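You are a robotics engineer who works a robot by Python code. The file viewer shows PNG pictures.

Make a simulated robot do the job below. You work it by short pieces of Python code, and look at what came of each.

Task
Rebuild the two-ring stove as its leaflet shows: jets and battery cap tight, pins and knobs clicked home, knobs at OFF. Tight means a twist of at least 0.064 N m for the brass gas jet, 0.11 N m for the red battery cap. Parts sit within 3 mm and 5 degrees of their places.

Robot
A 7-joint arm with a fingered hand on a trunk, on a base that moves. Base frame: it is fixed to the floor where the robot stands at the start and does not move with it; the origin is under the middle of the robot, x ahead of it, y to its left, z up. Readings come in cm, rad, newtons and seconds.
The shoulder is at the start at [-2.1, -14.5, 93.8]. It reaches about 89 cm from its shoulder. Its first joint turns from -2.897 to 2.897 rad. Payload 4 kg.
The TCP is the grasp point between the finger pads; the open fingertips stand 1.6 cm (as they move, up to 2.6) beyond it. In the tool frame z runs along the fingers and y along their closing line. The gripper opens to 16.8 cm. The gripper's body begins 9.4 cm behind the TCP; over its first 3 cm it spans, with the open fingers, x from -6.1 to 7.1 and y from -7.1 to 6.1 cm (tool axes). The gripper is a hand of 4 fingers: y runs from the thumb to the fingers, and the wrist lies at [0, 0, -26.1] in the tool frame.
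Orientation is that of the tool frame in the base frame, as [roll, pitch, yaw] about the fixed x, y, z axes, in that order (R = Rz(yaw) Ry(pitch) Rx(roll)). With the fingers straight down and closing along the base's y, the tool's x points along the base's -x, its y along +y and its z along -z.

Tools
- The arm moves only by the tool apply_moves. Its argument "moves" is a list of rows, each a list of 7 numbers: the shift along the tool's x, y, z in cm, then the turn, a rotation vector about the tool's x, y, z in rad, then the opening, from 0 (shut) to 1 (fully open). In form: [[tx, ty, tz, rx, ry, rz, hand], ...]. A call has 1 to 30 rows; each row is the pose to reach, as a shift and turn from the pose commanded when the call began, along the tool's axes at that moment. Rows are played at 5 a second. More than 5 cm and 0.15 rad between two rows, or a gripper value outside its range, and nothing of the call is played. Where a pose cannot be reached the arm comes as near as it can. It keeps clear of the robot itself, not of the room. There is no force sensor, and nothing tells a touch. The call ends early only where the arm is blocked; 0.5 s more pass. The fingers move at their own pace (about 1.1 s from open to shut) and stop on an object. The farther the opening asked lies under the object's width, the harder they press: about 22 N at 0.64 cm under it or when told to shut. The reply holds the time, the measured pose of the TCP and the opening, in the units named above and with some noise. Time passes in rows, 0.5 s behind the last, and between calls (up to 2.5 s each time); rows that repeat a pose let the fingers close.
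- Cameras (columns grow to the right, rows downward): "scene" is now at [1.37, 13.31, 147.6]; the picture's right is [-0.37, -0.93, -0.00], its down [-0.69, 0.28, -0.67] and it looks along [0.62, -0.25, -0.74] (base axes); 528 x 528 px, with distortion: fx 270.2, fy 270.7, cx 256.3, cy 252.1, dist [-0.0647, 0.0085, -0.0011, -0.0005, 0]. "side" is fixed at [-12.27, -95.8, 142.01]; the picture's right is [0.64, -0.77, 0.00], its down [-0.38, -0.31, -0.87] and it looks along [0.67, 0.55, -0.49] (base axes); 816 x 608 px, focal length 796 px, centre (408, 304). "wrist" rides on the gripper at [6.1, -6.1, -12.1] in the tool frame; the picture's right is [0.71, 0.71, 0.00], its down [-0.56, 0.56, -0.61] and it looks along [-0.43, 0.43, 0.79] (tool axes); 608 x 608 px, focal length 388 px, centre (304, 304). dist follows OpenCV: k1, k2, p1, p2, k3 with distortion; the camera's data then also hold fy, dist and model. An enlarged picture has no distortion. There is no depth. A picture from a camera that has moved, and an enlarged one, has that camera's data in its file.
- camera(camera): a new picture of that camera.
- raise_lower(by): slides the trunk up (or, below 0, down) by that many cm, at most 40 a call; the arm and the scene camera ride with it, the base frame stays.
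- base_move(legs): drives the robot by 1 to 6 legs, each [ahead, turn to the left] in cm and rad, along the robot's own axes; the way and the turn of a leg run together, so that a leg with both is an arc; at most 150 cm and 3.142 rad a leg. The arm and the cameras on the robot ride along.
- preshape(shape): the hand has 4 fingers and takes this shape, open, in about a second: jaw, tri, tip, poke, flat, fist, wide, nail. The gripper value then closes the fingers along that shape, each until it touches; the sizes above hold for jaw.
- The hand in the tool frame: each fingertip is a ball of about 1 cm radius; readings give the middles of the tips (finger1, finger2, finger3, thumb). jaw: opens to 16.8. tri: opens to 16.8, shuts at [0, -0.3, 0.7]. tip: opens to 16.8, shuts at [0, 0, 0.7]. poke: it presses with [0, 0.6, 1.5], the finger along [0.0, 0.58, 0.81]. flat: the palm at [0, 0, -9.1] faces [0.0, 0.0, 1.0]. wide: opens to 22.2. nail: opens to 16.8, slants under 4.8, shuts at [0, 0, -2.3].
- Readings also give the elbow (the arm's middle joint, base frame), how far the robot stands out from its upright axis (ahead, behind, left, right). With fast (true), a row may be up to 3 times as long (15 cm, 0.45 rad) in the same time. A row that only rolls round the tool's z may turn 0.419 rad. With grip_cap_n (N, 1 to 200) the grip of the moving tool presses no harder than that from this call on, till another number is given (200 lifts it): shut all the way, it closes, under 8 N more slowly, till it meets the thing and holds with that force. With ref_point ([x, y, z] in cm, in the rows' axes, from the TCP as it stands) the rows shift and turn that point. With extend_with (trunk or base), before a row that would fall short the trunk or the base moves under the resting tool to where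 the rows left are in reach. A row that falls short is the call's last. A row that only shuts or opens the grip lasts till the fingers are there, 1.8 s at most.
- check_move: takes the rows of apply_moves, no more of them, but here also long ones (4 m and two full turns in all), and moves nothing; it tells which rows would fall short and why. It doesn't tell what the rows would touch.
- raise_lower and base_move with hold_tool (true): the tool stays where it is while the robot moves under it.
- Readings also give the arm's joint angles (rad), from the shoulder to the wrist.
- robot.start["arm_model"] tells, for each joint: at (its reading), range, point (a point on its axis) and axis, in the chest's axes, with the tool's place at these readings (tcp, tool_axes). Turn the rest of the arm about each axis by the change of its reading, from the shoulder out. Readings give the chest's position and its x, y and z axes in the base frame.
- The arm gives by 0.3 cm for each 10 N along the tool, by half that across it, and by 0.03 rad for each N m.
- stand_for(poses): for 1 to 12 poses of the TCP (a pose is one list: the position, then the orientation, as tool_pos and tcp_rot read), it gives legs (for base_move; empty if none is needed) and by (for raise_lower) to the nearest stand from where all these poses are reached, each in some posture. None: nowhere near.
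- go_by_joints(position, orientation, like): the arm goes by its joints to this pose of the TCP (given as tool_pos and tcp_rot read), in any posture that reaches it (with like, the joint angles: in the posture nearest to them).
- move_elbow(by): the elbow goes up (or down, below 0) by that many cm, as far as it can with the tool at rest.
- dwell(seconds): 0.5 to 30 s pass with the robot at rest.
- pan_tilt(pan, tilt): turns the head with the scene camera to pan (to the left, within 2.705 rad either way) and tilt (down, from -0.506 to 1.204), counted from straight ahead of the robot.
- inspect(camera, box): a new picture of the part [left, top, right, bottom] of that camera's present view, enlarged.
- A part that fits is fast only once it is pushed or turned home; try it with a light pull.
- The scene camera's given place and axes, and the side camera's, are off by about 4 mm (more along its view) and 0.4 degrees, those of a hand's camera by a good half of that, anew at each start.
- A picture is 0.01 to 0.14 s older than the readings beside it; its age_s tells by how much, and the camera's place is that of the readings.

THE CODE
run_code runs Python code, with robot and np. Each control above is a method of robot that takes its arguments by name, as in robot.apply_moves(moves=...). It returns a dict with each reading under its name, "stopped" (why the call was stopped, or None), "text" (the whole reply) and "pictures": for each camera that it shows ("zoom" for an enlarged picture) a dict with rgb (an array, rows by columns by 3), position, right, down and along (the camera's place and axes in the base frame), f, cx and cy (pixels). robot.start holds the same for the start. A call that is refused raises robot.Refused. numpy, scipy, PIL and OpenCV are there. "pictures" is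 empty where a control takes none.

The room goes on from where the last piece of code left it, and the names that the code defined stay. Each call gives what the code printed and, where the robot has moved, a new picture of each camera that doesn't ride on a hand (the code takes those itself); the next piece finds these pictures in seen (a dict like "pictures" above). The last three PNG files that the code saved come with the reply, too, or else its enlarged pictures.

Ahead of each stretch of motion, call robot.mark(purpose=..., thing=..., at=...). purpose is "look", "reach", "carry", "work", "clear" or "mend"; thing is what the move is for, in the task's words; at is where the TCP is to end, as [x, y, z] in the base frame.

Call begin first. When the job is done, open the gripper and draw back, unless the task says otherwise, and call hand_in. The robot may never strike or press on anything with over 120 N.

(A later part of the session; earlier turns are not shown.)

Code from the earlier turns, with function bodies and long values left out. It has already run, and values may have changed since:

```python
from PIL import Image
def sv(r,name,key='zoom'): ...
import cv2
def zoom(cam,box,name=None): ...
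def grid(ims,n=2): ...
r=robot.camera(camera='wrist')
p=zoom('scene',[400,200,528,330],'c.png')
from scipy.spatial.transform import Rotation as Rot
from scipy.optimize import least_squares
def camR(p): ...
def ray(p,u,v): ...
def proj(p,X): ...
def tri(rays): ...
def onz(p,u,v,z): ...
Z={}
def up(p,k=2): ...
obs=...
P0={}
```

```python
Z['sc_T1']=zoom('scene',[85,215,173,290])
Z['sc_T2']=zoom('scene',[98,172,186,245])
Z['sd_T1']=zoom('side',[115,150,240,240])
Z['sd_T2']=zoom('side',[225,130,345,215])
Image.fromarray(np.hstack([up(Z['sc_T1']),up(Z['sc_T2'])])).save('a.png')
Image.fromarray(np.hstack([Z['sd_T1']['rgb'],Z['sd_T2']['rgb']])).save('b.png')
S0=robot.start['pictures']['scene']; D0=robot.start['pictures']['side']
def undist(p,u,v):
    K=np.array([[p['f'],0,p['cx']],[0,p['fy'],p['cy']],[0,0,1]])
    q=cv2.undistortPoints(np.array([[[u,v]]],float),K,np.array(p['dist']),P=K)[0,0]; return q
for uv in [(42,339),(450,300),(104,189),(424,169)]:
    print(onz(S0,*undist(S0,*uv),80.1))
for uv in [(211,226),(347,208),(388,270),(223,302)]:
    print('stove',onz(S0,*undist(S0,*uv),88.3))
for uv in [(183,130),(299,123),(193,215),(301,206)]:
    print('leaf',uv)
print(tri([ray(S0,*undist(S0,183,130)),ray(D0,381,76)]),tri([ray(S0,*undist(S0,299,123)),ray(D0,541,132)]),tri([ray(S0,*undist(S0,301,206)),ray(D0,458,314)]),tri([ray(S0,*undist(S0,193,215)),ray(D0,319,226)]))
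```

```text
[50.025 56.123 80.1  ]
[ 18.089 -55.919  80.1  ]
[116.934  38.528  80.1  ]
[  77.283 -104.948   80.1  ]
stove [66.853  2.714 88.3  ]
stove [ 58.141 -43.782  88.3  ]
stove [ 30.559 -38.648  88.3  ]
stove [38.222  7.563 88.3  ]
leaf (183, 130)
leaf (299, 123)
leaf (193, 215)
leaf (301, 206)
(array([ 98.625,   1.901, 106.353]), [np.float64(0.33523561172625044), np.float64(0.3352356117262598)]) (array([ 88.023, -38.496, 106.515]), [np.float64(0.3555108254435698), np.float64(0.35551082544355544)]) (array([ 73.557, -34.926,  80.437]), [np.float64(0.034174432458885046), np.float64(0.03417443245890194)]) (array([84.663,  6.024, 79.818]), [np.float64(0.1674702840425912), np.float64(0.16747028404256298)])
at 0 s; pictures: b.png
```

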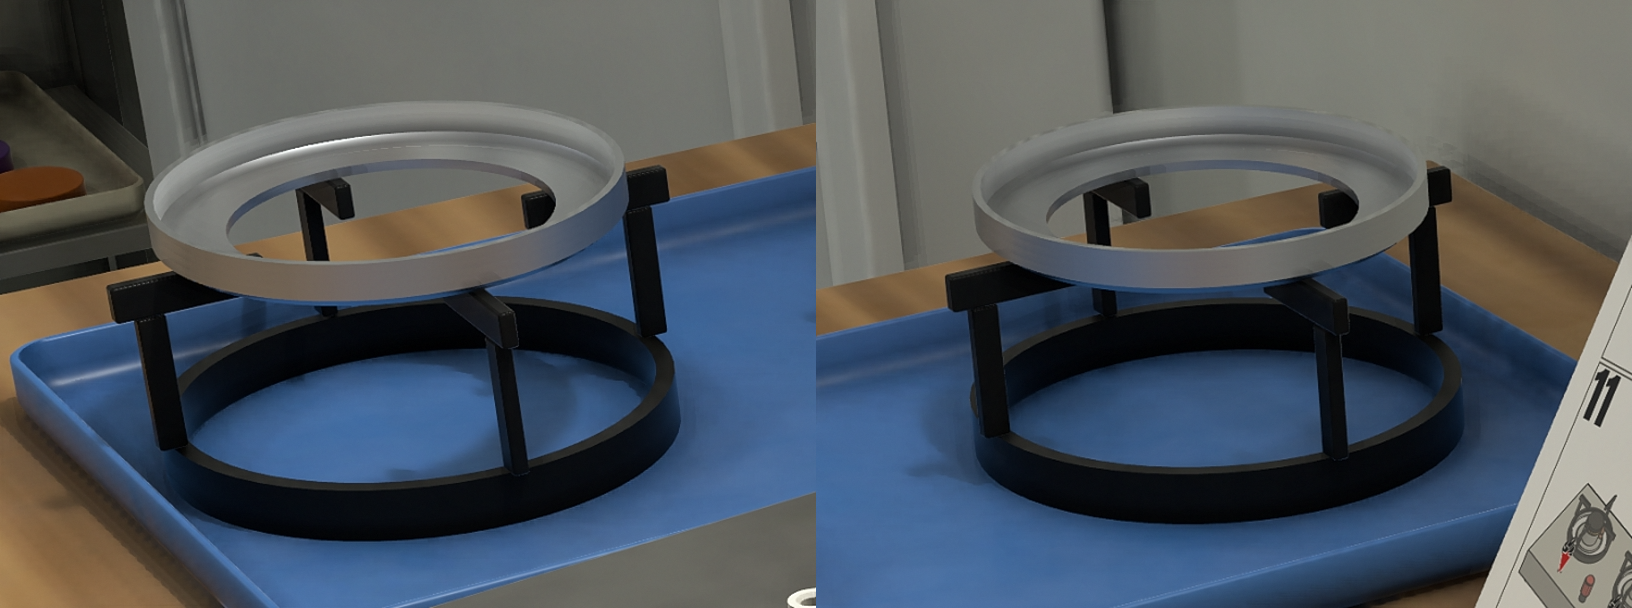

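View /workdir/runs/start0/a.png

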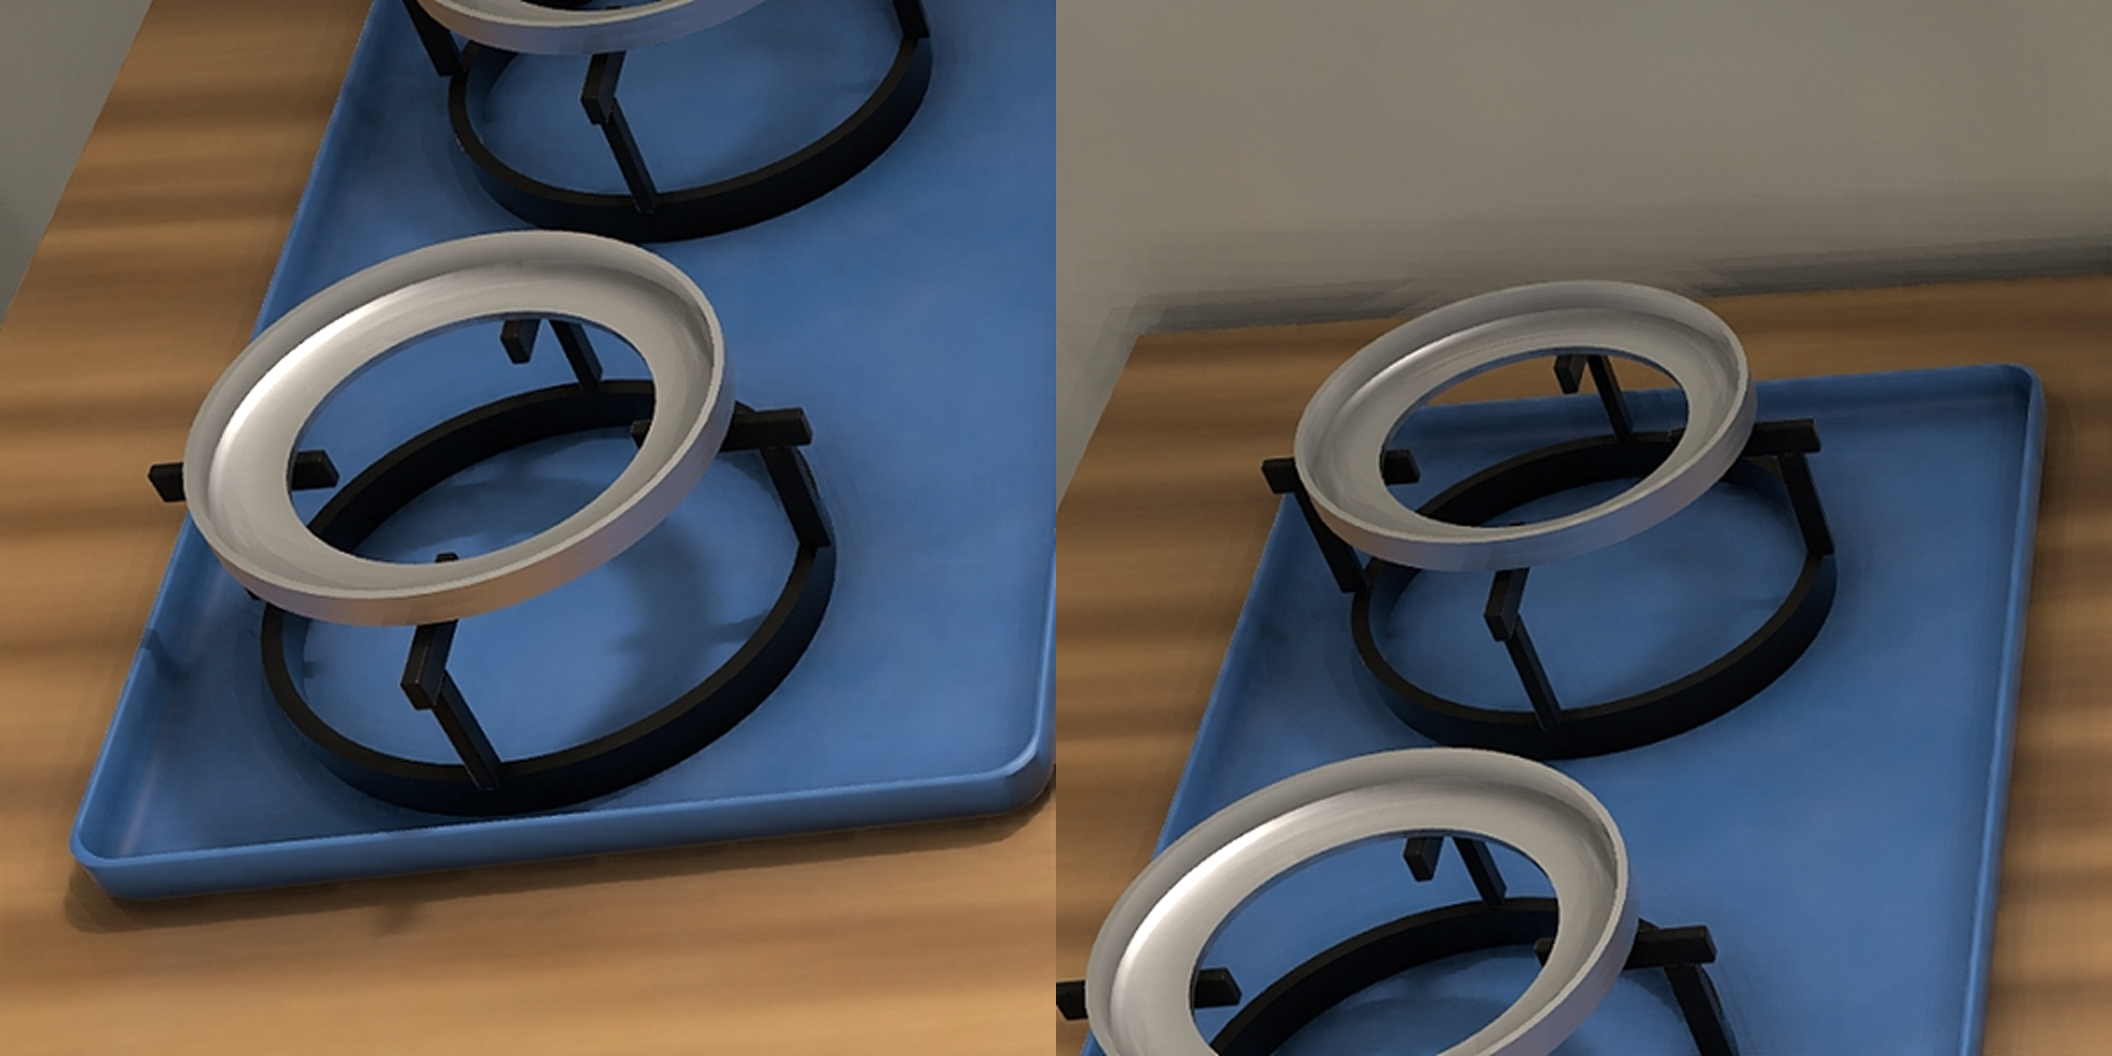

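```python
def fitcirc(pts,x0,fix={}):
    # pts: list of (pic,u,v); params x,y,z,r
    free=[i for i in range(4) if i not in fix]
    th=np.linspace(0,2*np.pi,1441)
    def full(a):
        x=np.array(x0,float)
        for i in fix:x[i]=fix[i]
        x[free]=a;return x
    def res(a):
        x=full(a);out=[]
        for p,u,v in pts:
            C=np.c_[x[0]+x[3]*np.cos(th),x[1]+x[3]*np.sin(th),x[2]+0*th]
            q=proj(p,C);i=np.argmin(((q-[u,v])**2).sum(1));t=q[(i+1)%1440]-q[i-1 if i>0 else 1439];t/=np.linalg.norm(t)
            out.append(t[0]*(v-q[i,1])-t[1]*(u-q[i,0]))
        return out
    s=least_squares(res,np.array(x0,float)[free],diff_step=1e-5);return full(s.x),np.round(s.fun,1)
A=Z['sc_T1'];B=Z['sd_T1']
print(fitcirc([(A,u/2,v/2) for u,v in [(183,470),(555,230),(725,365),(380,598)]]+[(B,u,v) for u,v in [(145,207),(425,101),(626,165),(350,265)]],[65,38,88,7]))
print('hole',fitcirc([(A,u/2,v/2) for u,v in [(287,478),(540,311),(655,400),(410,563)]]+[(B,u,v) for u,v in [(226,228),(420,159),(556,200)]],[65,38,87,5]))
print('ring bottom',fitcirc([(A,u/2,v/2) for u,v in [(470,816),(700,748),(836,570),(300,745)]]+[(B,u,v) for u,v in [(400,541),(680,415),(600,500),(230,520)]],[65,38,80,7]))
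print('ring top outer',fitcirc([(A,u/2,v/2) for u,v in [(440,781),(620,379),(262,640)]]+[(B,u,v) for u,v in [(400,491),(676,368),(510,297)]],[65,38,82,7]))
for a,b in [((411,685),(111,287)),((804,412),(507,315))]: print(tri([ray(A,a[0]/2,a[1]/2),ray(B,*b)]))
A=Z['sc_T2'];B=Z['sd_T2']
print(fitcirc([(A,u/2,v/2) for u,v in [(238,445),(534,281),(692,375),(399,543)]]+[(B,u,v) for u,v in [(157,195),(404,106),(612,175),(364,252)]],[85,30,88,7]))
for a,b in [((1494-1056,616),(950-816,276)),((1814-1056,422),(1341-816,302))]: print(tri([ray(A,a[0]/2,a[1]/2),ray(B,*b)]))
down=[np.pi,0,np.pi]
def pose(x,y,z,yaw=np.pi): return [x,y,z,np.pi,0,yaw]
print(robot.stand_for(poses=[pose(38.7,-51,83),pose(38,-69,84),pose(54,-7,92),pose(50,-30,92),pose(64,-65,82),pose(55,-76,82),pose(54,-7,100)]))
```

```text
(array([70.658, 30.375, 87.983,  6.832]), array([ 1.1,  0.4,  1.1,  0.4, -0.6, -0.8, -0.5, -0.6]))
hole (array([70.636, 30.393, 86.892, -4.705]), array([ 0.5,  0.3,  0.4, -0.2, -0.2, -0.2, -0.3]))
ring bottom (array([70.653, 30.452, 79.796,  7.545]), array([ 0.9,  0.6,  2. ,  2.1,  0.1, -1.9,  3.3, -4.6]))
ring top outer (array([70.593, 30.386, 81.363,  7.546]), array([ 0.6, -0.2, -0.1, -0.7,  0.3, -0.4]))
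(array([62.444, 32.536, 86.545]), [np.float64(0.07789817438226448), np.float64(0.07789817438226088)])
(array([68.352, 22.019, 86.629]), [np.float64(0.010676756886763939), np.float64(0.010676756886759104)])
(array([92.591, 24.208, 87.945,  6.818]), array([ 1.1,  1.2,  0.8, -1.4,  0.5, -2.4, -0.2, -1.1]))
(array([84.33 , 26.274, 86.591]), [np.float64(0.020399047827638593), np.float64(0.020399047827664427)])
(array([90.265, 15.869, 86.62 ]), [np.float64(0.06646505899226814), np.float64(0.06646505899225137)])
{'stopped': None, 'text': 'legs: [[0.0, -0.588], [27.04, 0.0], [0.0, 1.112]]\nby: -10.0', 'legs': [[0.0, -0.588], [27.04, 0.0], [0.0, 1.112]], 'by': -10.0, 'pictures': {}}
at 0 s; pictures: scene, side
```

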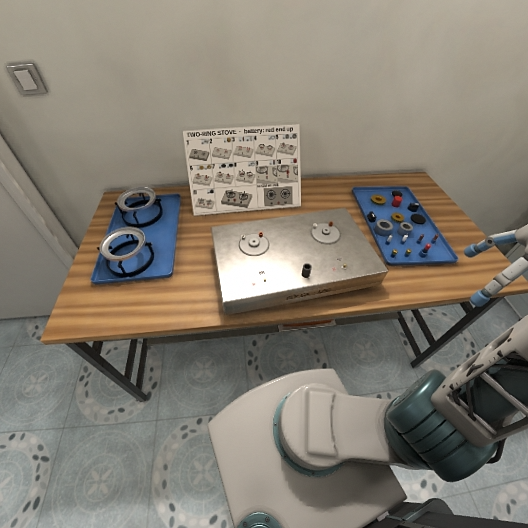

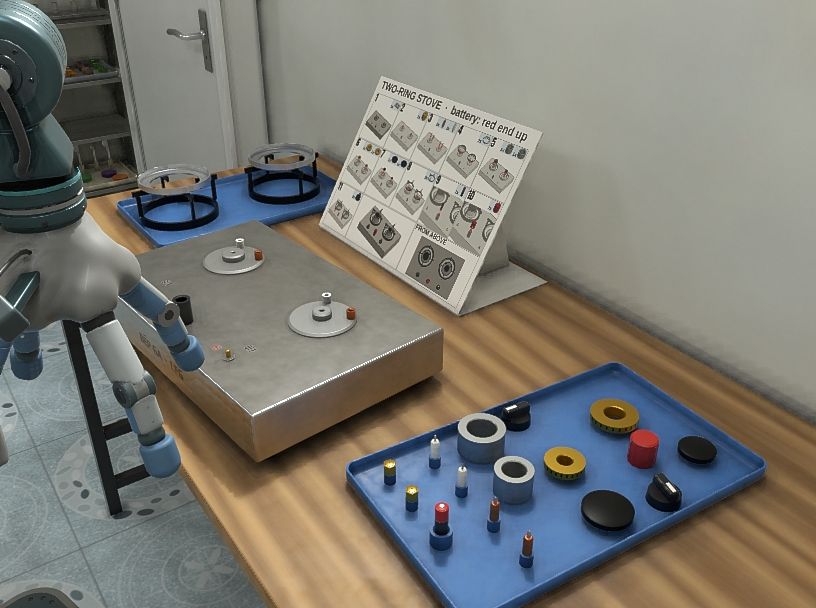

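```python
AM=robot.start['arm_model']
Q0=np.array(AM['at']);PT=np.array(AM['point']);AX=np.array(AM['axis']);AX/=np.linalg.norm(AX,axis=1)[:,None];RNG=np.array(AM['range'])
TA=np.array(AM['tool_axes']).T
def fk(q,chest=(0,0,101.8),head=0.0,full=False):
    R=np.eye(3);t=np.zeros(3);pts=[]
    for i in range(7):
        pts.append(R@PT[i]+t)
        Ri=Rot.from_rotvec(AX[i]*(q[i]-Q0[i])).as_matrix()
        t=t+R@(PT[i]-Ri@PT[i]);R=R@Ri
    C=Rot.from_euler('z',head).as_matrix();c=np.array(chest)
    p=C@(R@np.array(AM['tcp'])+t)+c;Rt=C@R@TA
    if full:return p,Rt,np.array(pts)@C.T+c
    return p,Rt
def Rdown(yaw): return Rot.from_euler('xyz',[np.pi,0,yaw]).as_matrix()
def ik(p,R,q0,chest=(0,0,101.8),head=0.0,w=0.02):
    def res(q):
        pp,RR=fk(q,chest,head)
        return np.r_[pp-p,30*Rot.from_matrix(R@RR.T).as_rotvec(),w*(q-q0)]
    s=least_squares(res,np.clip(q0,RNG[:,0]+1e-3,RNG[:,1]-1e-3),bounds=(RNG[:,0],RNG[:,1]),max_nfev=60)
    return s.x,np.linalg.norm(s.fun[:6])
for uv in [(330,369),(208,425),(290,373),(340,385)]:
    print([onz(S0,*undist(S0,*uv),z)[:2] for z in (70,75,80,85)])
print(fk(np.zeros(7),full=True))
# max radial reach for tool down vs height of TCP relative to chest
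for dz in [-28,-24,-20,-16,-12,-8,-4,0]:
    q=np.array([0,0,0.8,0.8,0,1.57,0.]);best=None
    for x in np.arange(50,100,1.0):
        qq,e=ik(np.array([x,0,101.8+dz]),Rdown(np.pi),q)
        if e<0.1: q=qq;best=x
    print(dz,best,q)
```

```text
[array([ 17.278, -15.511]), array([ 16.253, -13.654]), array([ 15.228, -11.797]), array([14.203, -9.94 ])]
[array([16.764, 20.109]), array([15.772, 19.671]), array([14.781, 19.233]), array([13.789, 18.795])]
[array([20.641, -4.589]), array([19.4  , -3.436]), array([18.158, -2.282]), array([16.916, -1.129])]
[array([ 12.483, -15.755]), array([ 11.767, -13.882]), array([ 11.051, -12.009]), array([ 10.335, -10.137])]
(array([ 22.626,   0.015, 182.75 ]), array([[-0., -1.,  0.],
       [ 1., -0.,  0.],
       [-0.,  0.,  1.]]), array([[  6.01 ,   0.01 ,  85.83 ],
       [ 22.613,   0.007,  93.826],
       [ 22.615,   0.007, 101.806],
       [ 26.217,   0.005, 128.032],
       [ 22.627,   0.004, 149.182],
       [ 22.628,   0.006, 156.67 ],
       [ 22.622,   0.011, 163.67 ]]))
-28 78.0 [ 0.    -0.     1.469  0.262 -0.     1.41  -1.571]
-24 78.0 [ 0.    -0.     1.397  0.262 -0.     1.482 -1.571]
-20 77.0 [ 0.135 -0.175  1.195  0.508 -0.     1.439 -1.53 ]
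-16 77.0 [ 0.032 -0.041  1.226  0.31   0.001  1.606 -1.562]
-12 76.0 [ 0.066 -0.086  1.12   0.371  0.     1.651 -1.551]
-8 75.0 [ 0.    -0.     1.102  0.262  0.     1.777 -1.571]
-4 73.0 [ 0.086 -0.114  0.922  0.453  0.     1.766 -1.543]
0 71.0 [ 0.097 -0.13   0.835  0.463  0.     1.843 -1.538]
at 0 s; pictures: none, as the robot has not moved
```

```python
for z in (55,60,65,70,75,80,85,90): print(z,proj(S0,[6,0,z]),proj(S0,[-2.1,-14.5,z]))
p=zoom('scene',[195,300,528,528]); Image.fromarray(up(p)).save('a.png'); Z['sc_body']=p
for z in (55,60,65,70,75,80,85,90): print(z,2*proj(p,[6,0,z]),2*proj(p,[-2.1,-14.5,z]))
p=zoom('wrist',[300,0,608,400],'b.png')
```

```text
55 [294.537 450.607] [355.712 460.062]
60 [296.527 448.261] [360.994 458.173]
65 [298.737 445.659] [366.87  456.071]
70 [301.204 442.753] [373.444 453.72 ]
75 [303.975 439.488] [380.85  451.071]
80 [307.112 435.793] [389.255 448.065]
85 [310.69  431.578] [398.878 444.623]
90 [314.811 426.723] [410.003 440.644]
55 [294.001 730.487] [467.112 757.194]
60 [299.634 723.864] [482.06  751.858]
65 [305.886 716.512] [498.685 745.923]
70 [312.867 708.304] [517.289 739.281]
75 [320.709 699.083] [538.245 731.8  ]
80 [329.584 688.647] [562.031 723.308]
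85 [339.711 676.74 ] [589.26  713.587]
90 [351.372 663.028] [620.741 702.349]
at 0 s; pictures: a.png, b.png
```

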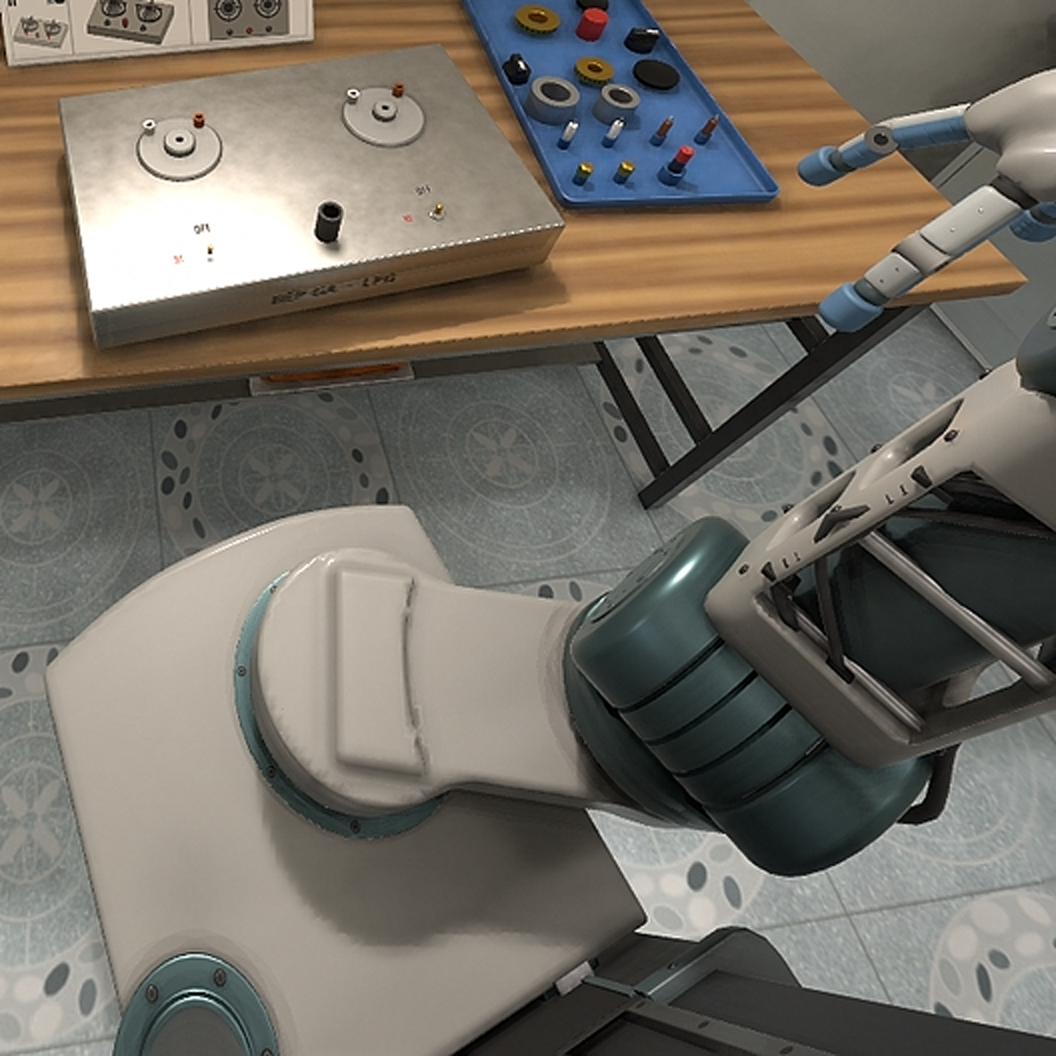

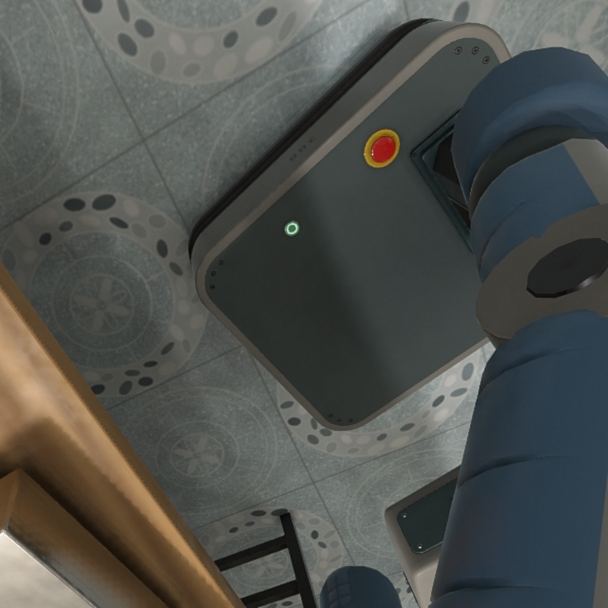

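```python
TH=-0.2775
def uv(P): return np.array([P[0]*np.cos(TH)+P[1]*np.sin(TH),-P[0]*np.sin(TH)+P[1]*np.cos(TH)])
def xy(u,v): return np.array([u*np.cos(TH)-v*np.sin(TH),u*np.sin(TH)+v*np.cos(TH)])
B=Z['sc_body']
for q in [(410,507),(300,512),(47,672),(120,1020),(645,920),(580,970),(455,1055),(750,928),(800,980)]:
    print(q,onz(B,q[0]/2,q[1]/2,85.0))
print('legs')
for q in [(413,367),(146,401)]:
    X=onz(S0,*undist(S0,*q),0);print(X,uv(X))
for q in [(42,339),(104,189),(424,169)]:
    X=onz(S0,*undist(S0,*q),79.6);print('corner',X,uv(X))
X=onz(B,1022/2,283/2,79.6);print(X,uv(X))
W=p
for q in [(385,510),(460,465),(412,150),(470,250),(460,112),(195,275),(340,432),(440,20)]:
    o,d=ray(W,*q); print(q,'y=-10:',o+d*(-10-o[1])/d[1],' z=25:',onz(W,*q,25),'z=20',onz(W,*q,20))
p=zoom('scene',[240,300,380,400]); Image.fromarray(up(p,1.5)).save('a.png')
p=zoom('side',[0,250,300,608],'b.png')
```

```text
(410, 507) [ 13.814 -10.766  85.   ]
(300, 512) [16.724 -2.548 85.   ]
(47, 672) [13.826 18.652 85.   ]
(120, 1020) [-3.437 19.163 85.   ]
(645, 920) [-11.196 -10.576  85.   ]
(580, 970) [-11.391  -5.644  85.   ]
(455, 1055) [-11.404   2.813  85.   ]
(750, 928) [-13.742 -15.995  85.   ]
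(800, 980) [-16.344 -16.875  85.   ]
legs
[ 14.392 -84.107   0.   ] [ 36.883 -76.946]
[52.084 52.513  0.   ] [35.705 64.772]
corner [50.385 56.441 79.6  ] [32.996 68.084]
corner [117.79   38.715  79.6  ] [102.678  69.502]
corner [  77.845 -105.824   79.6  ] [103.858 -80.449]
[ 10.156 -85.404  79.6  ] [ 33.164 -79.354]
(385, 510) y=-10: [ 14.552 -10.     77.548]  z=25: [28.289 44.443 25.   ] z=20 [29.596 49.623 20.   ]
(460, 465) y=-10: [  7.268 -10.     77.472]  z=25: [11.326 44.26  25.   ] z=20 [11.713 49.43  20.   ]
(412, 150) y=-10: [-11.851 -10.     17.145]  z=25: [-10.59  -13.223  25.   ] z=20 [-11.392 -11.171  20.   ]
(470, 250) y=-10: [ -5.973 -10.     50.439]  z=25: [-9.853  5.646 25.   ] z=20 [-10.615   8.722  20.   ]
(460, 112) y=-10: [-19.139 -10.     18.231]  z=25: [-17.542 -12.808  25.   ] z=20 [-18.722 -10.734  20.   ]
(195, 275) y=-10: [ 30.115 -10.    -10.672]  z=25: [ 22.883 -21.45   25.   ] z=20 [ 23.896 -19.846  20.   ]
(340, 432) y=-10: [ 15.364 -10.     64.399]  z=25: [23.702 20.645 25.   ] z=20 [24.76  24.534 20.   ]
(440, 20) y=-10: [-33.205 -10.    -22.36 ]  z=25: [-20.507 -23.929  25.   ] z=20 [-21.848 -22.458  20.   ]
at 0 s; pictures: a.png, b.png
```

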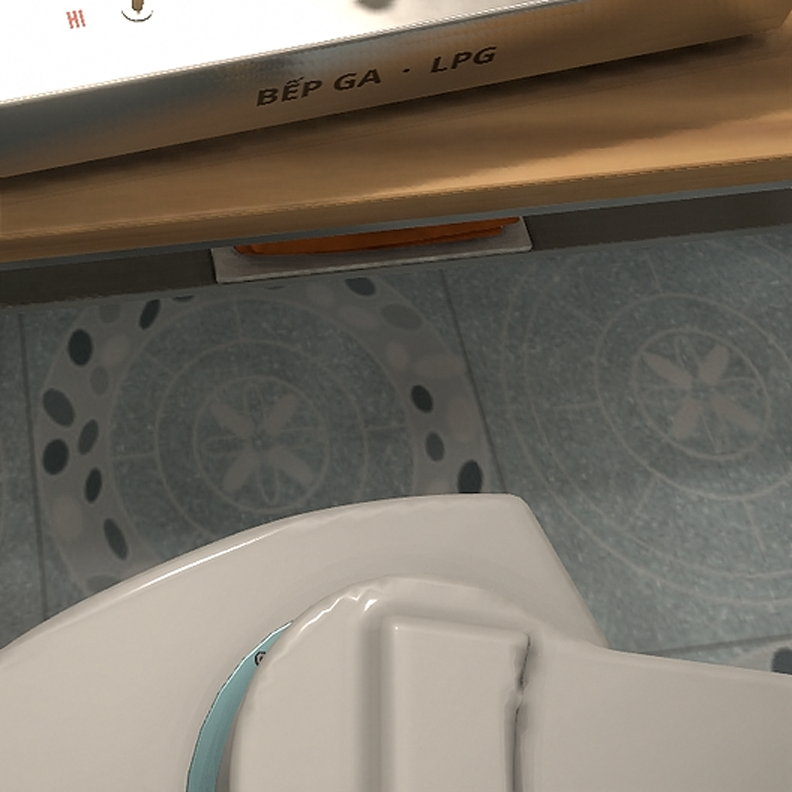

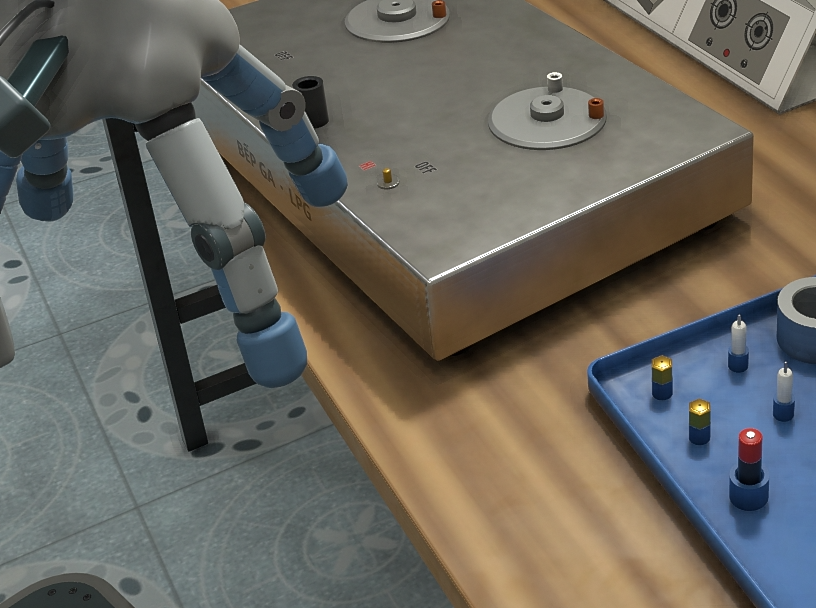

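```python
LOG=[]
def show(r,keys=('t','tool_pos','tcp_rot','grip_width','fingertips','joint angles','trunk travel left (down, up)','stopped')):
    print({k:r.get(k) for k in keys})
LAST=robot.start
robot.mark(purpose='reach',thing='brass gas jet',at=[10.3,-45.0,105.1])
r=robot.raise_lower(by=8.5,hold_tool=True); show(r); print(r['chest position'])
Z['sc_body2']=zoom('scene',[195,300,528,528]); Image.fromarray(up(Z['sc_body2'])).save('a.png')
r=robot.base_move(legs=[[8,-0.9]],hold_tool=True); print(r['text']); LAST=r
```

```text
{'t': 0.9, 'tool_pos': [10.36, -44.99, 105.1], 'tcp_rot': [3.141, 0.0, 3.142], 'grip_width': 16.81, 'fingertips': [[9.28, 0.06, 0.76], [-0.02, 9.34, 0.71], [-9.3, 0.02, 0.72], [0.04, -9.25, 0.73]], 'joint angles': [2.19, -0.874, 0.164, 1.407, -0.84, 1.571, -2.047], 'trunk travel left (down, up)': [-50.7, 8.3], 'stopped': None}
[-0.06, 0.01, 102.17]
t: 11.7
tool_pos: [9.7, -45.06, 105.04]
tcp_rot: [3.14, 0.001, 3.126]
grip_width: 16.81
shape: jaw
fingertips: [[9.28, 0.06, 0.76], [-0.02, 9.34, 0.71], [-9.3, 0.02, 0.72], [0.04, -9.25, 0.73]]
joint angles: [1.827, -1.382, 0.157, 1.415, -0.993, 1.571, -1.885]
elbow: [-2.55, -22.35, 127.57]
trunk travel left (down, up): [-50.6, 8.4]
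robot x, y, heading: [6.31, -3.3, -0.876]
stands out: [42.7, 25.5, 26.7, 36.1]
chest position: [6.63, -3.14, 102.18]
chest axes: [[0.6403, -0.7681, 0.0], [0.7681, 0.6403, 0.0001], [-0.0001, 0.0, 1.0]]
head pan, tilt: [-0.384, 0.838]
stopped in leg 1: the robot was blocked (the scanner: something stands in the base's way); the commanded pose is now the measured one
at 12 s; pictures: scene, side, a.png
```

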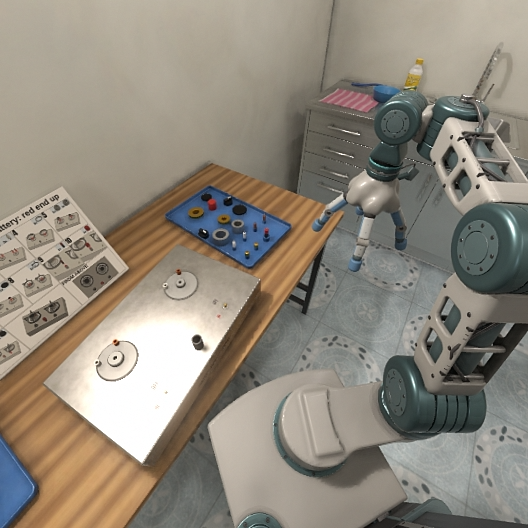

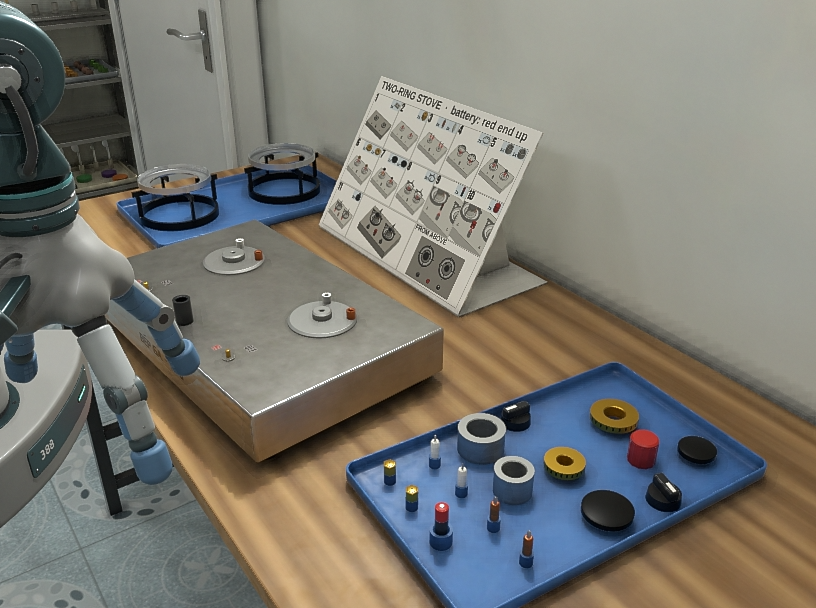

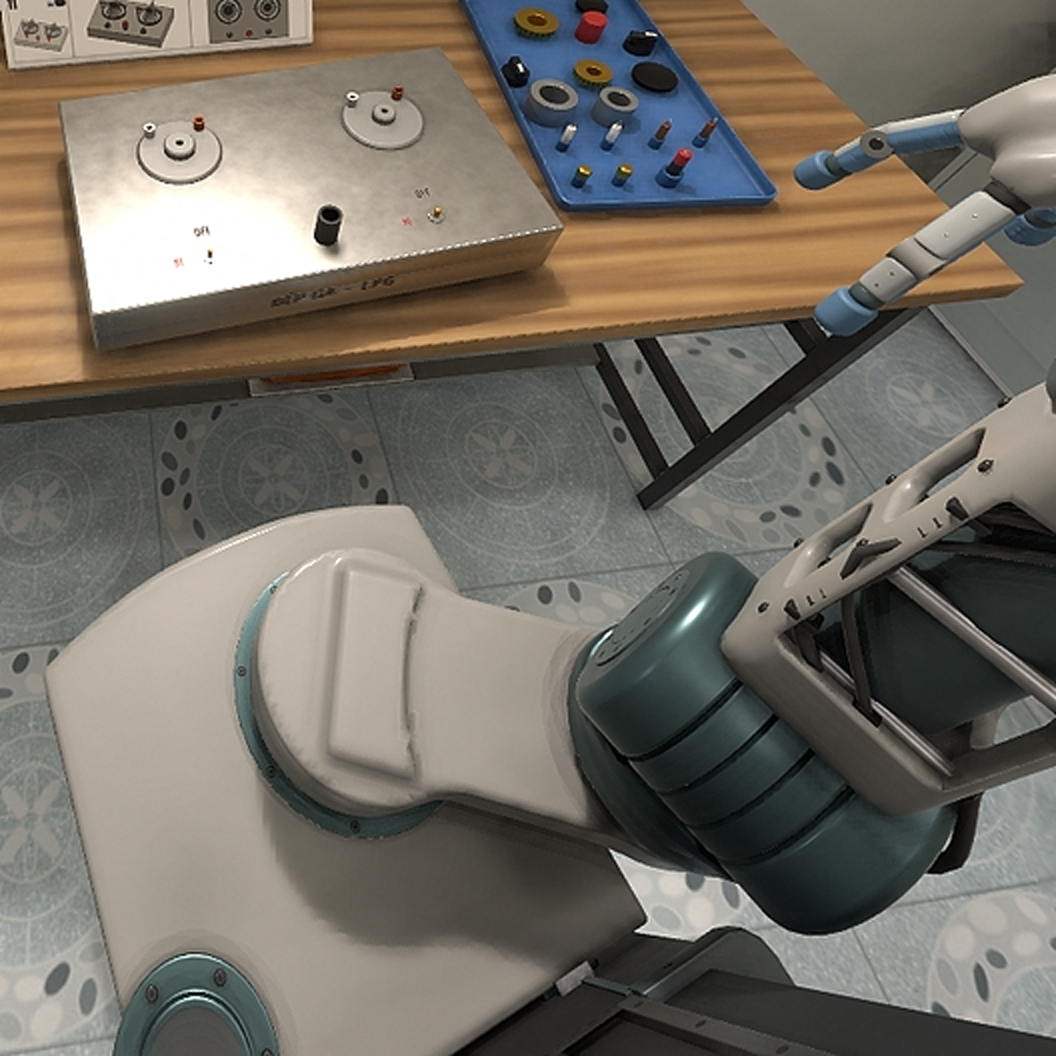

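```python
S1=seen['scene']; print({k:v for k,v in S1.items() if k!='rgb'})
def pixfull(p,X):
    c=(np.array(X,float)-p['position'])@camR(p).T
    if 'dist' in p:
        K=np.array([[p['f'],0,p['cx']],[0,p['fy'],p['cy']],[0,0,1]])
        return cv2.projectPoints(c.reshape(-1,3),np.zeros(3),np.zeros(3),K,np.array(p['dist']))[0].reshape(-1,2)[0]
    return proj(p,X)
def zoomat(cam,X,k=6):
    p=robot.camera(camera=cam)['pictures'][cam]; H,W=p['rgb'].shape[:2]
    u,v=pixfull(p,X); w,h=W/k/2,H/k/2
    u=np.clip(u,w,W-w);v=np.clip(v,h,H-h)
    return zoom(cam,[round(u-w),round(v-h),round(u+w),round(v+h)])
def overlay(p,pts={},k=2,circles=[]):
    im=up(p,k).copy()
    for n,X in pts.items():
        q=proj(p,X)*k-0.5
        if 0<=q[0]<im.shape[1] and 0<=q[1]<im.shape[0]:
            q=tuple(int(round(a)) for a in q); cv2.drawMarker(im,q,(0,255,0),cv2.MARKER_CROSS,9,1); cv2.putText(im,n,(q[0]+8,q[1]-8),0,0.45,(0,255,0),1)
    th=np.linspace(0,2*np.pi,73)
    for c in circles:
        q=proj(p,np.c_[c[0]+c[3]*np.cos(th),c[1]+c[3]*np.sin(th),c[2]+0*th])*k-0.5
        for a in q: cv2.circle(im,(int(round(a[0])),int(round(a[1]))),1,(255,0,255),-1)
    return im
Z['s1_L']=zoomat('scene',[48,-6,89]);Z['s1_R']=zoomat('scene',[46,-28,89]);Z['s1_T']=zoomat('scene',[47,-62,83])
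Image.fromarray(np.hstack([overlay(Z['s1_L'],P0),overlay(Z['s1_R'],P0)])).save('a.png')
Image.fromarray(overlay(Z['s1_T'],P0)).save('b.png')
p=zoom('scene',[130,230,370,500]);Z['s1_under']=p; Image.fromarray(up(p,1.5)).save('c.png')
```

```text
{'position': array([ 17.8 ,   4.32, 148.07]), 'right': array([-0.952, -0.306, -0.   ]), 'down': array([-0.228,  0.708, -0.669]), 'along': array([ 0.205, -0.637, -0.744]), 'f': 270.2, 'cx': 256.3, 'cy': 252.1, 'fy': 270.7, 'dist': array([-0.065,  0.009, -0.001, -0.001,  0.   ]), 'model': 'radial', 'age_s': 0.045}
at 12 s; pictures: b.png, c.png
```

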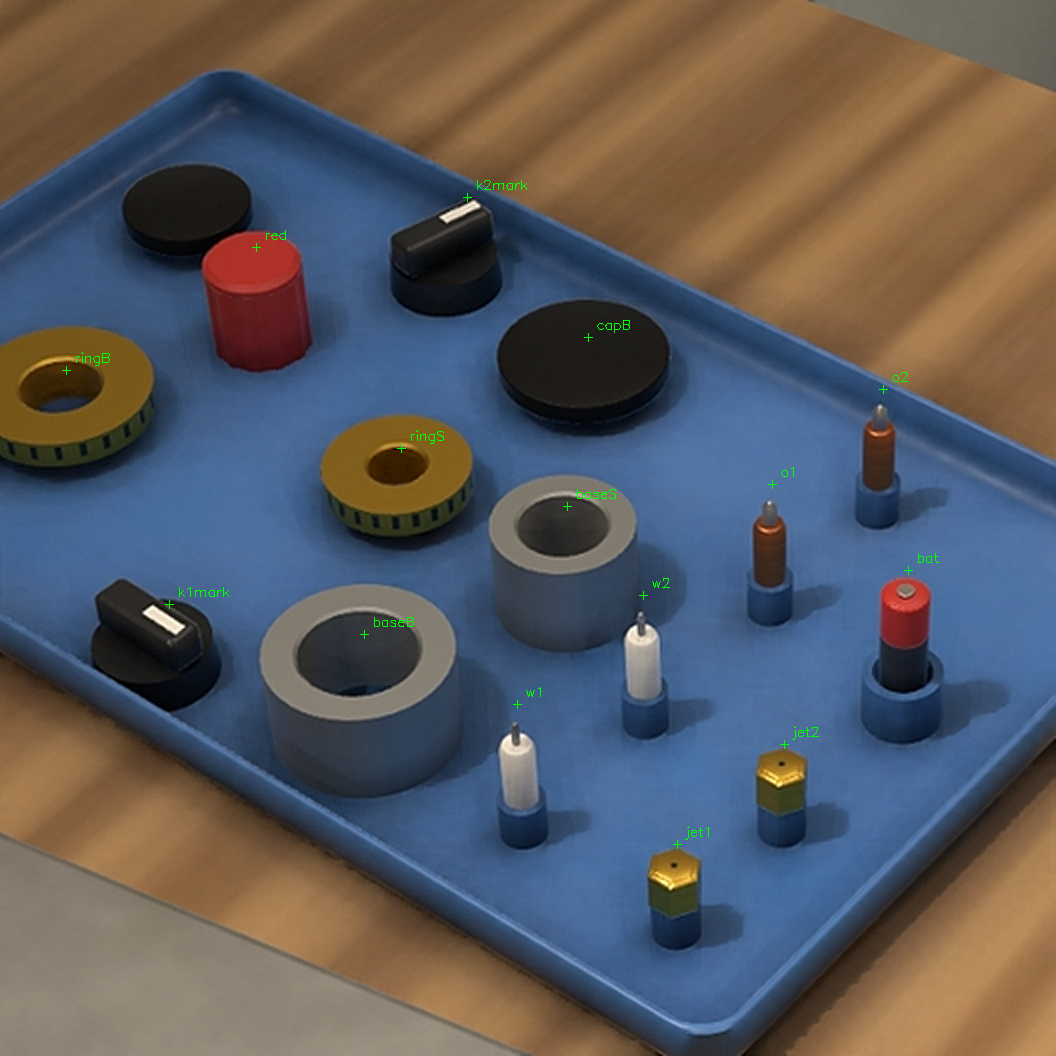

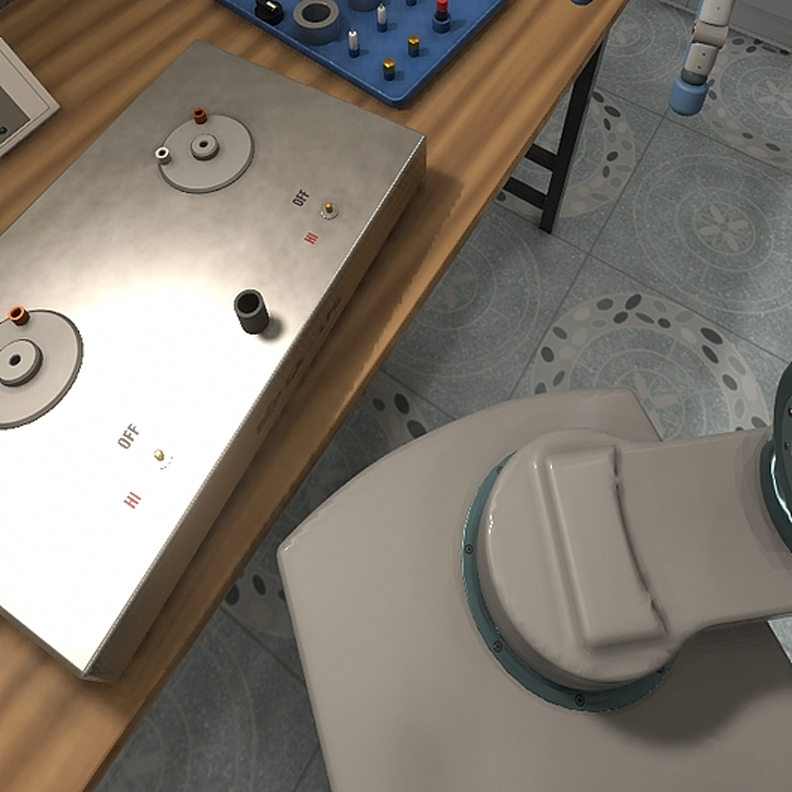

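```python
def Rof(e): return Rot.from_euler('xyz',e).as_matrix()
def yawof(R): return np.arctan2(R[1,0],R[0,0])
CMD={}
def resync(r):
    global LAST
    LAST=r; CMD['p']=np.array(r['tool_pos'],float); CMD['R']=Rof(r['tcp_rot'])
    y=yawof(CMD['R'])
    if 'yaw' in CMD: y=CMD['yaw']+(y-CMD['yaw']+np.pi)%(2*np.pi)-np.pi
    else: y=y%(2*np.pi)
    CMD['yaw']=y
CMD['g']=1.0
def rows_from(poses):
    rows=[]
    for p,R,g in poses:
        t=CMD['R'].T@(np.array(p)-CMD['p']); rv=Rot.from_matrix(CMD['R'].T@R).as_rotvec()
        rows.append([*map(float,t),*map(float,rv),float(np.clip(g,0,1))])
    return rows
def plan(wps,yaw=None,g=None,vmax=4.0,wmax=0.135,blend=3.0,vend=None,gfrac=(0,0.7),yfrac=(0,1),tilt=None):
    # polyline through wps with rounded corners, eased speed; yaw is unwrapped
    P=[CMD['p']]+[np.array(w,float) for w in wps]
    pts=[P[0]]
    for i in range(1,len(P)-1):
        a,b,c=P[i-1],P[i],P[i+1]; la,lc=np.linalg.norm(b-a),np.linalg.norm(c-b)
        ra=min(blend,la*(0.5 if i>1 else 0.6)); rc=min(blend,lc*(0.5 if i<len(P)-2 else 0.6))
        s=b+(a-b)*ra/max(la,1e-9); e=b+(c-b)*rc/max(lc,1e-9)
        for t in np.linspace(0,1,12): pts.append((1-t)**2*s+2*t*(1-t)*b+t*t*e)
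    pts.append(P[-1]); pts=np.array(pts)
    s=np.r_[0,np.cumsum(np.linalg.norm(np.diff(pts,axis=0),axis=1))]; L=s[-1]
    y0=CMD['yaw']; y1=y0 if yaw is None else yaw; g0=CMD['g']; g1=g0 if g is None else g
    def prof(n):
        v=np.ones(n)
        for i in range(n): v[i]=min(1,(i+1)/3.0,(n-i)/3.5)
        return np.cumsum(v)/v.sum()
    def fr(f,ab): return np.clip((f-ab[0])/(ab[1]-ab[0]),0,1)
    for n in range(1,31):
        f=prof(n); ff=np.r_[0,f]
        if np.diff(ff).max()*L<=vmax and np.abs(np.diff(fr(ff,yfrac))).max()*abs(y1-y0)<=wmax: break
    else: raise Exception('too long')
    out=[]
    for a in f:
        p=np.array([np.interp(a*L,s,pts[:,k]) for k in range(3)]) if L>1e-9 else P[0]
        R=Rdown(y0+(y1-y0)*fr(a,yfrac))
        if tilt is not None: R=Rot.from_rotvec(np.array(tilt)*a).as_matrix()@R
        out.append((p,R,g0+(g1-g0)*fr(a,gfrac)))
    return out,y1
def play(pl,quiet=False,**kw):
    global LAST
    poses,y1=pl
    r=robot.apply_moves(moves=rows_from(poses),**kw); LAST=r
    CMD['p']=np.array(poses[-1][0],float);CMD['R']=poses[-1][1];CMD['g']=poses[-1][2];CMD['yaw']=y1
    e=np.array(r['tool_pos'])-CMD['p']; er=Rot.from_matrix(Rof(r['tcp_rot'])@CMD['R'].T).as_rotvec()
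    LOG.append((r['t'],CMD['p'].copy(),CMD['yaw'],{k:v for k,v in r.items() if k!='pictures'}))
    if not quiet: print('t',r['t'],'pos',r['tool_pos'],'err',np.round(e,2),'rerr',np.round(er,4),'w',r['grip_width'],'q',r['joint angles'],'trunk',r['trunk travel left (down, up)'][1],'pics',list(r['pictures']))
    if r['stopped']: print('STOPPED',r['stopped'],r['text'])
    return r
def chk(pl):
    r=robot.check_move(moves=rows_from(pl[0])); print(len(pl[0]),'rows:',r['text']); return r
robot.mark(purpose='reach',thing='brass gas jet',at=[9.7,-45.1,113.3])
r=robot.raise_lower(by=8.3); print(r['text']); resync(r)
pl=plan([[36,-50.5,100],[38.6,-51.1,92]],yaw=np.pi,g=0.2,blend=6)
chk(pl)
```

```text
t: 13.3
tool_pos: [9.52, -45.14, 113.31]
tcp_rot: [3.14, -0.001, 3.126]
grip_width: 16.81
shape: jaw
fingertips: [[9.28, 0.06, 0.76], [-0.02, 9.34, 0.71], [-9.3, 0.02, 0.72], [0.04, -9.25, 0.73]]
joint angles: [1.813, -1.365, 0.148, 1.424, -0.998, 1.573, -1.883]
elbow: [-2.58, -22.34, 135.91]
trunk travel left (down, up): [-58.9, 0.1]
robot x, y, heading: [6.32, -3.3, -0.876]
stands out: [42.7, 25.5, 26.7, 36.1]
chest position: [6.79, -3.11, 110.44]
chest axes: [[0.6403, -0.7681, -0.0003], [0.7681, 0.6403, 0.0], [0.0002, -0.0002, 1.0]]
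head pan, tilt: [-0.384, 0.838]
12 rows: every row is in reach
fingertips at the last pose, as now bent (base frame): [[29.5, -51.0, 91.3], [38.8, -41.7, 91.3], [48.1, -51.0, 91.3], [38.8, -60.3, 91.3]]
at 13 s; pictures: scene, side
```

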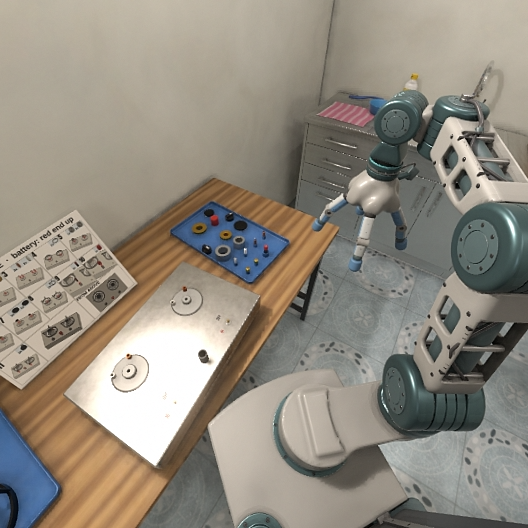

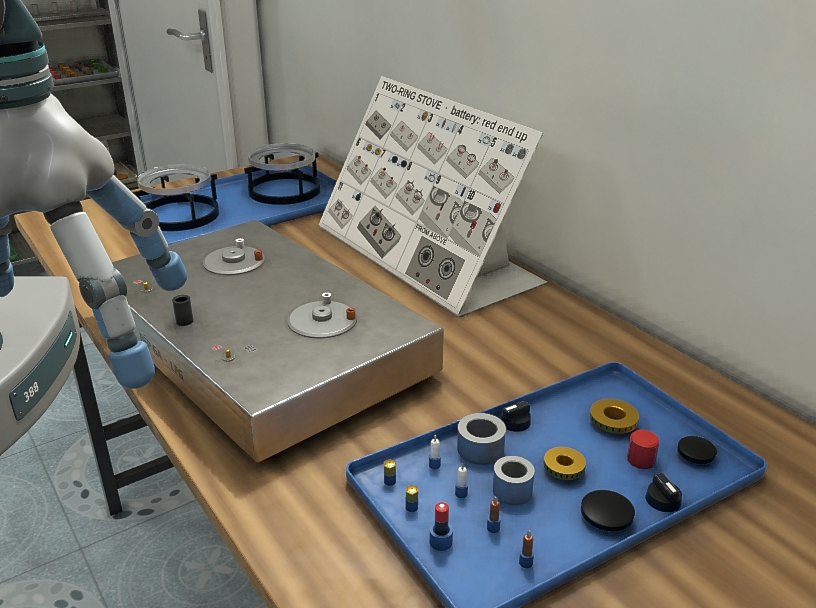

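```python
def snap(cam,X=None,k=6,box=None):
    if X is not None: p=zoomat(cam,X,k)
    elif box is not None: p=zoom(cam,box)
    else: p=robot.camera(camera=cam)['pictures'][cam]
    p=dict(p); p['cam']=cam; p['tp']=np.array(LAST['tool_pos'],float); p['tR']=Rof(LAST['tcp_rot']); return p
Z['w0_R']=snap('wrist',[43,-24,89],4); Z['w0']=snap('wrist')
Z['s2_L']=snap('scene',[48,-6,89]);Z['s2_R']=snap('scene',[46,-28,89]);Z['s2_T']=snap('scene',[47,-62,83])
Z['sd_Lsp']=snap('side',[40,-8,89])
CMD['p']=np.array([9.7,-45.06,113.31])
robot.mark(purpose='reach',thing='brass gas jet',at=[38.6,-51.1,92])
r=play(plan([[36,-50.5,100],[38.6,-51.1,92]],yaw=np.pi,g=0.2,blend=6)); show(r)
Z['w1']=snap('wrist'); Image.fromarray(overlay(Z['w1'],P0,1.5)).save('a.png')
Z['sd1']=snap('side',[38.6,-51.1,90],3); Image.fromarray(Z['sd1']['rgb']).save('b.png')
```

```text
t 16.2 pos [38.74, -51.2, 91.96] err [ 0.14 -0.1  -0.04] rerr [-0.001  0.001  0.003] w 3.3 q [1.595, -1.695, 1.288, 0.283, -0.787, 1.573, -1.564] trunk 0.1 pics []
{'t': 16.2, 'tool_pos': [38.74, -51.2, 91.96], 'tcp_rot': [-3.141, -0.001, -3.139], 'grip_width': 3.3, 'fingertips': [[2.39, 0.04, 0.65], [-0.04, 2.48, 0.56], [-2.43, 0.02, 0.58], [0.03, -2.63, 0.64]], 'joint angles': [1.595, -1.695, 1.288, 0.283, -0.787, 1.573, -1.564], 'trunk travel left (down, up)': [-58.9, 0.1], 'stopped': None}
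at 16 s; pictures: scene, side, a.png, b.png
```

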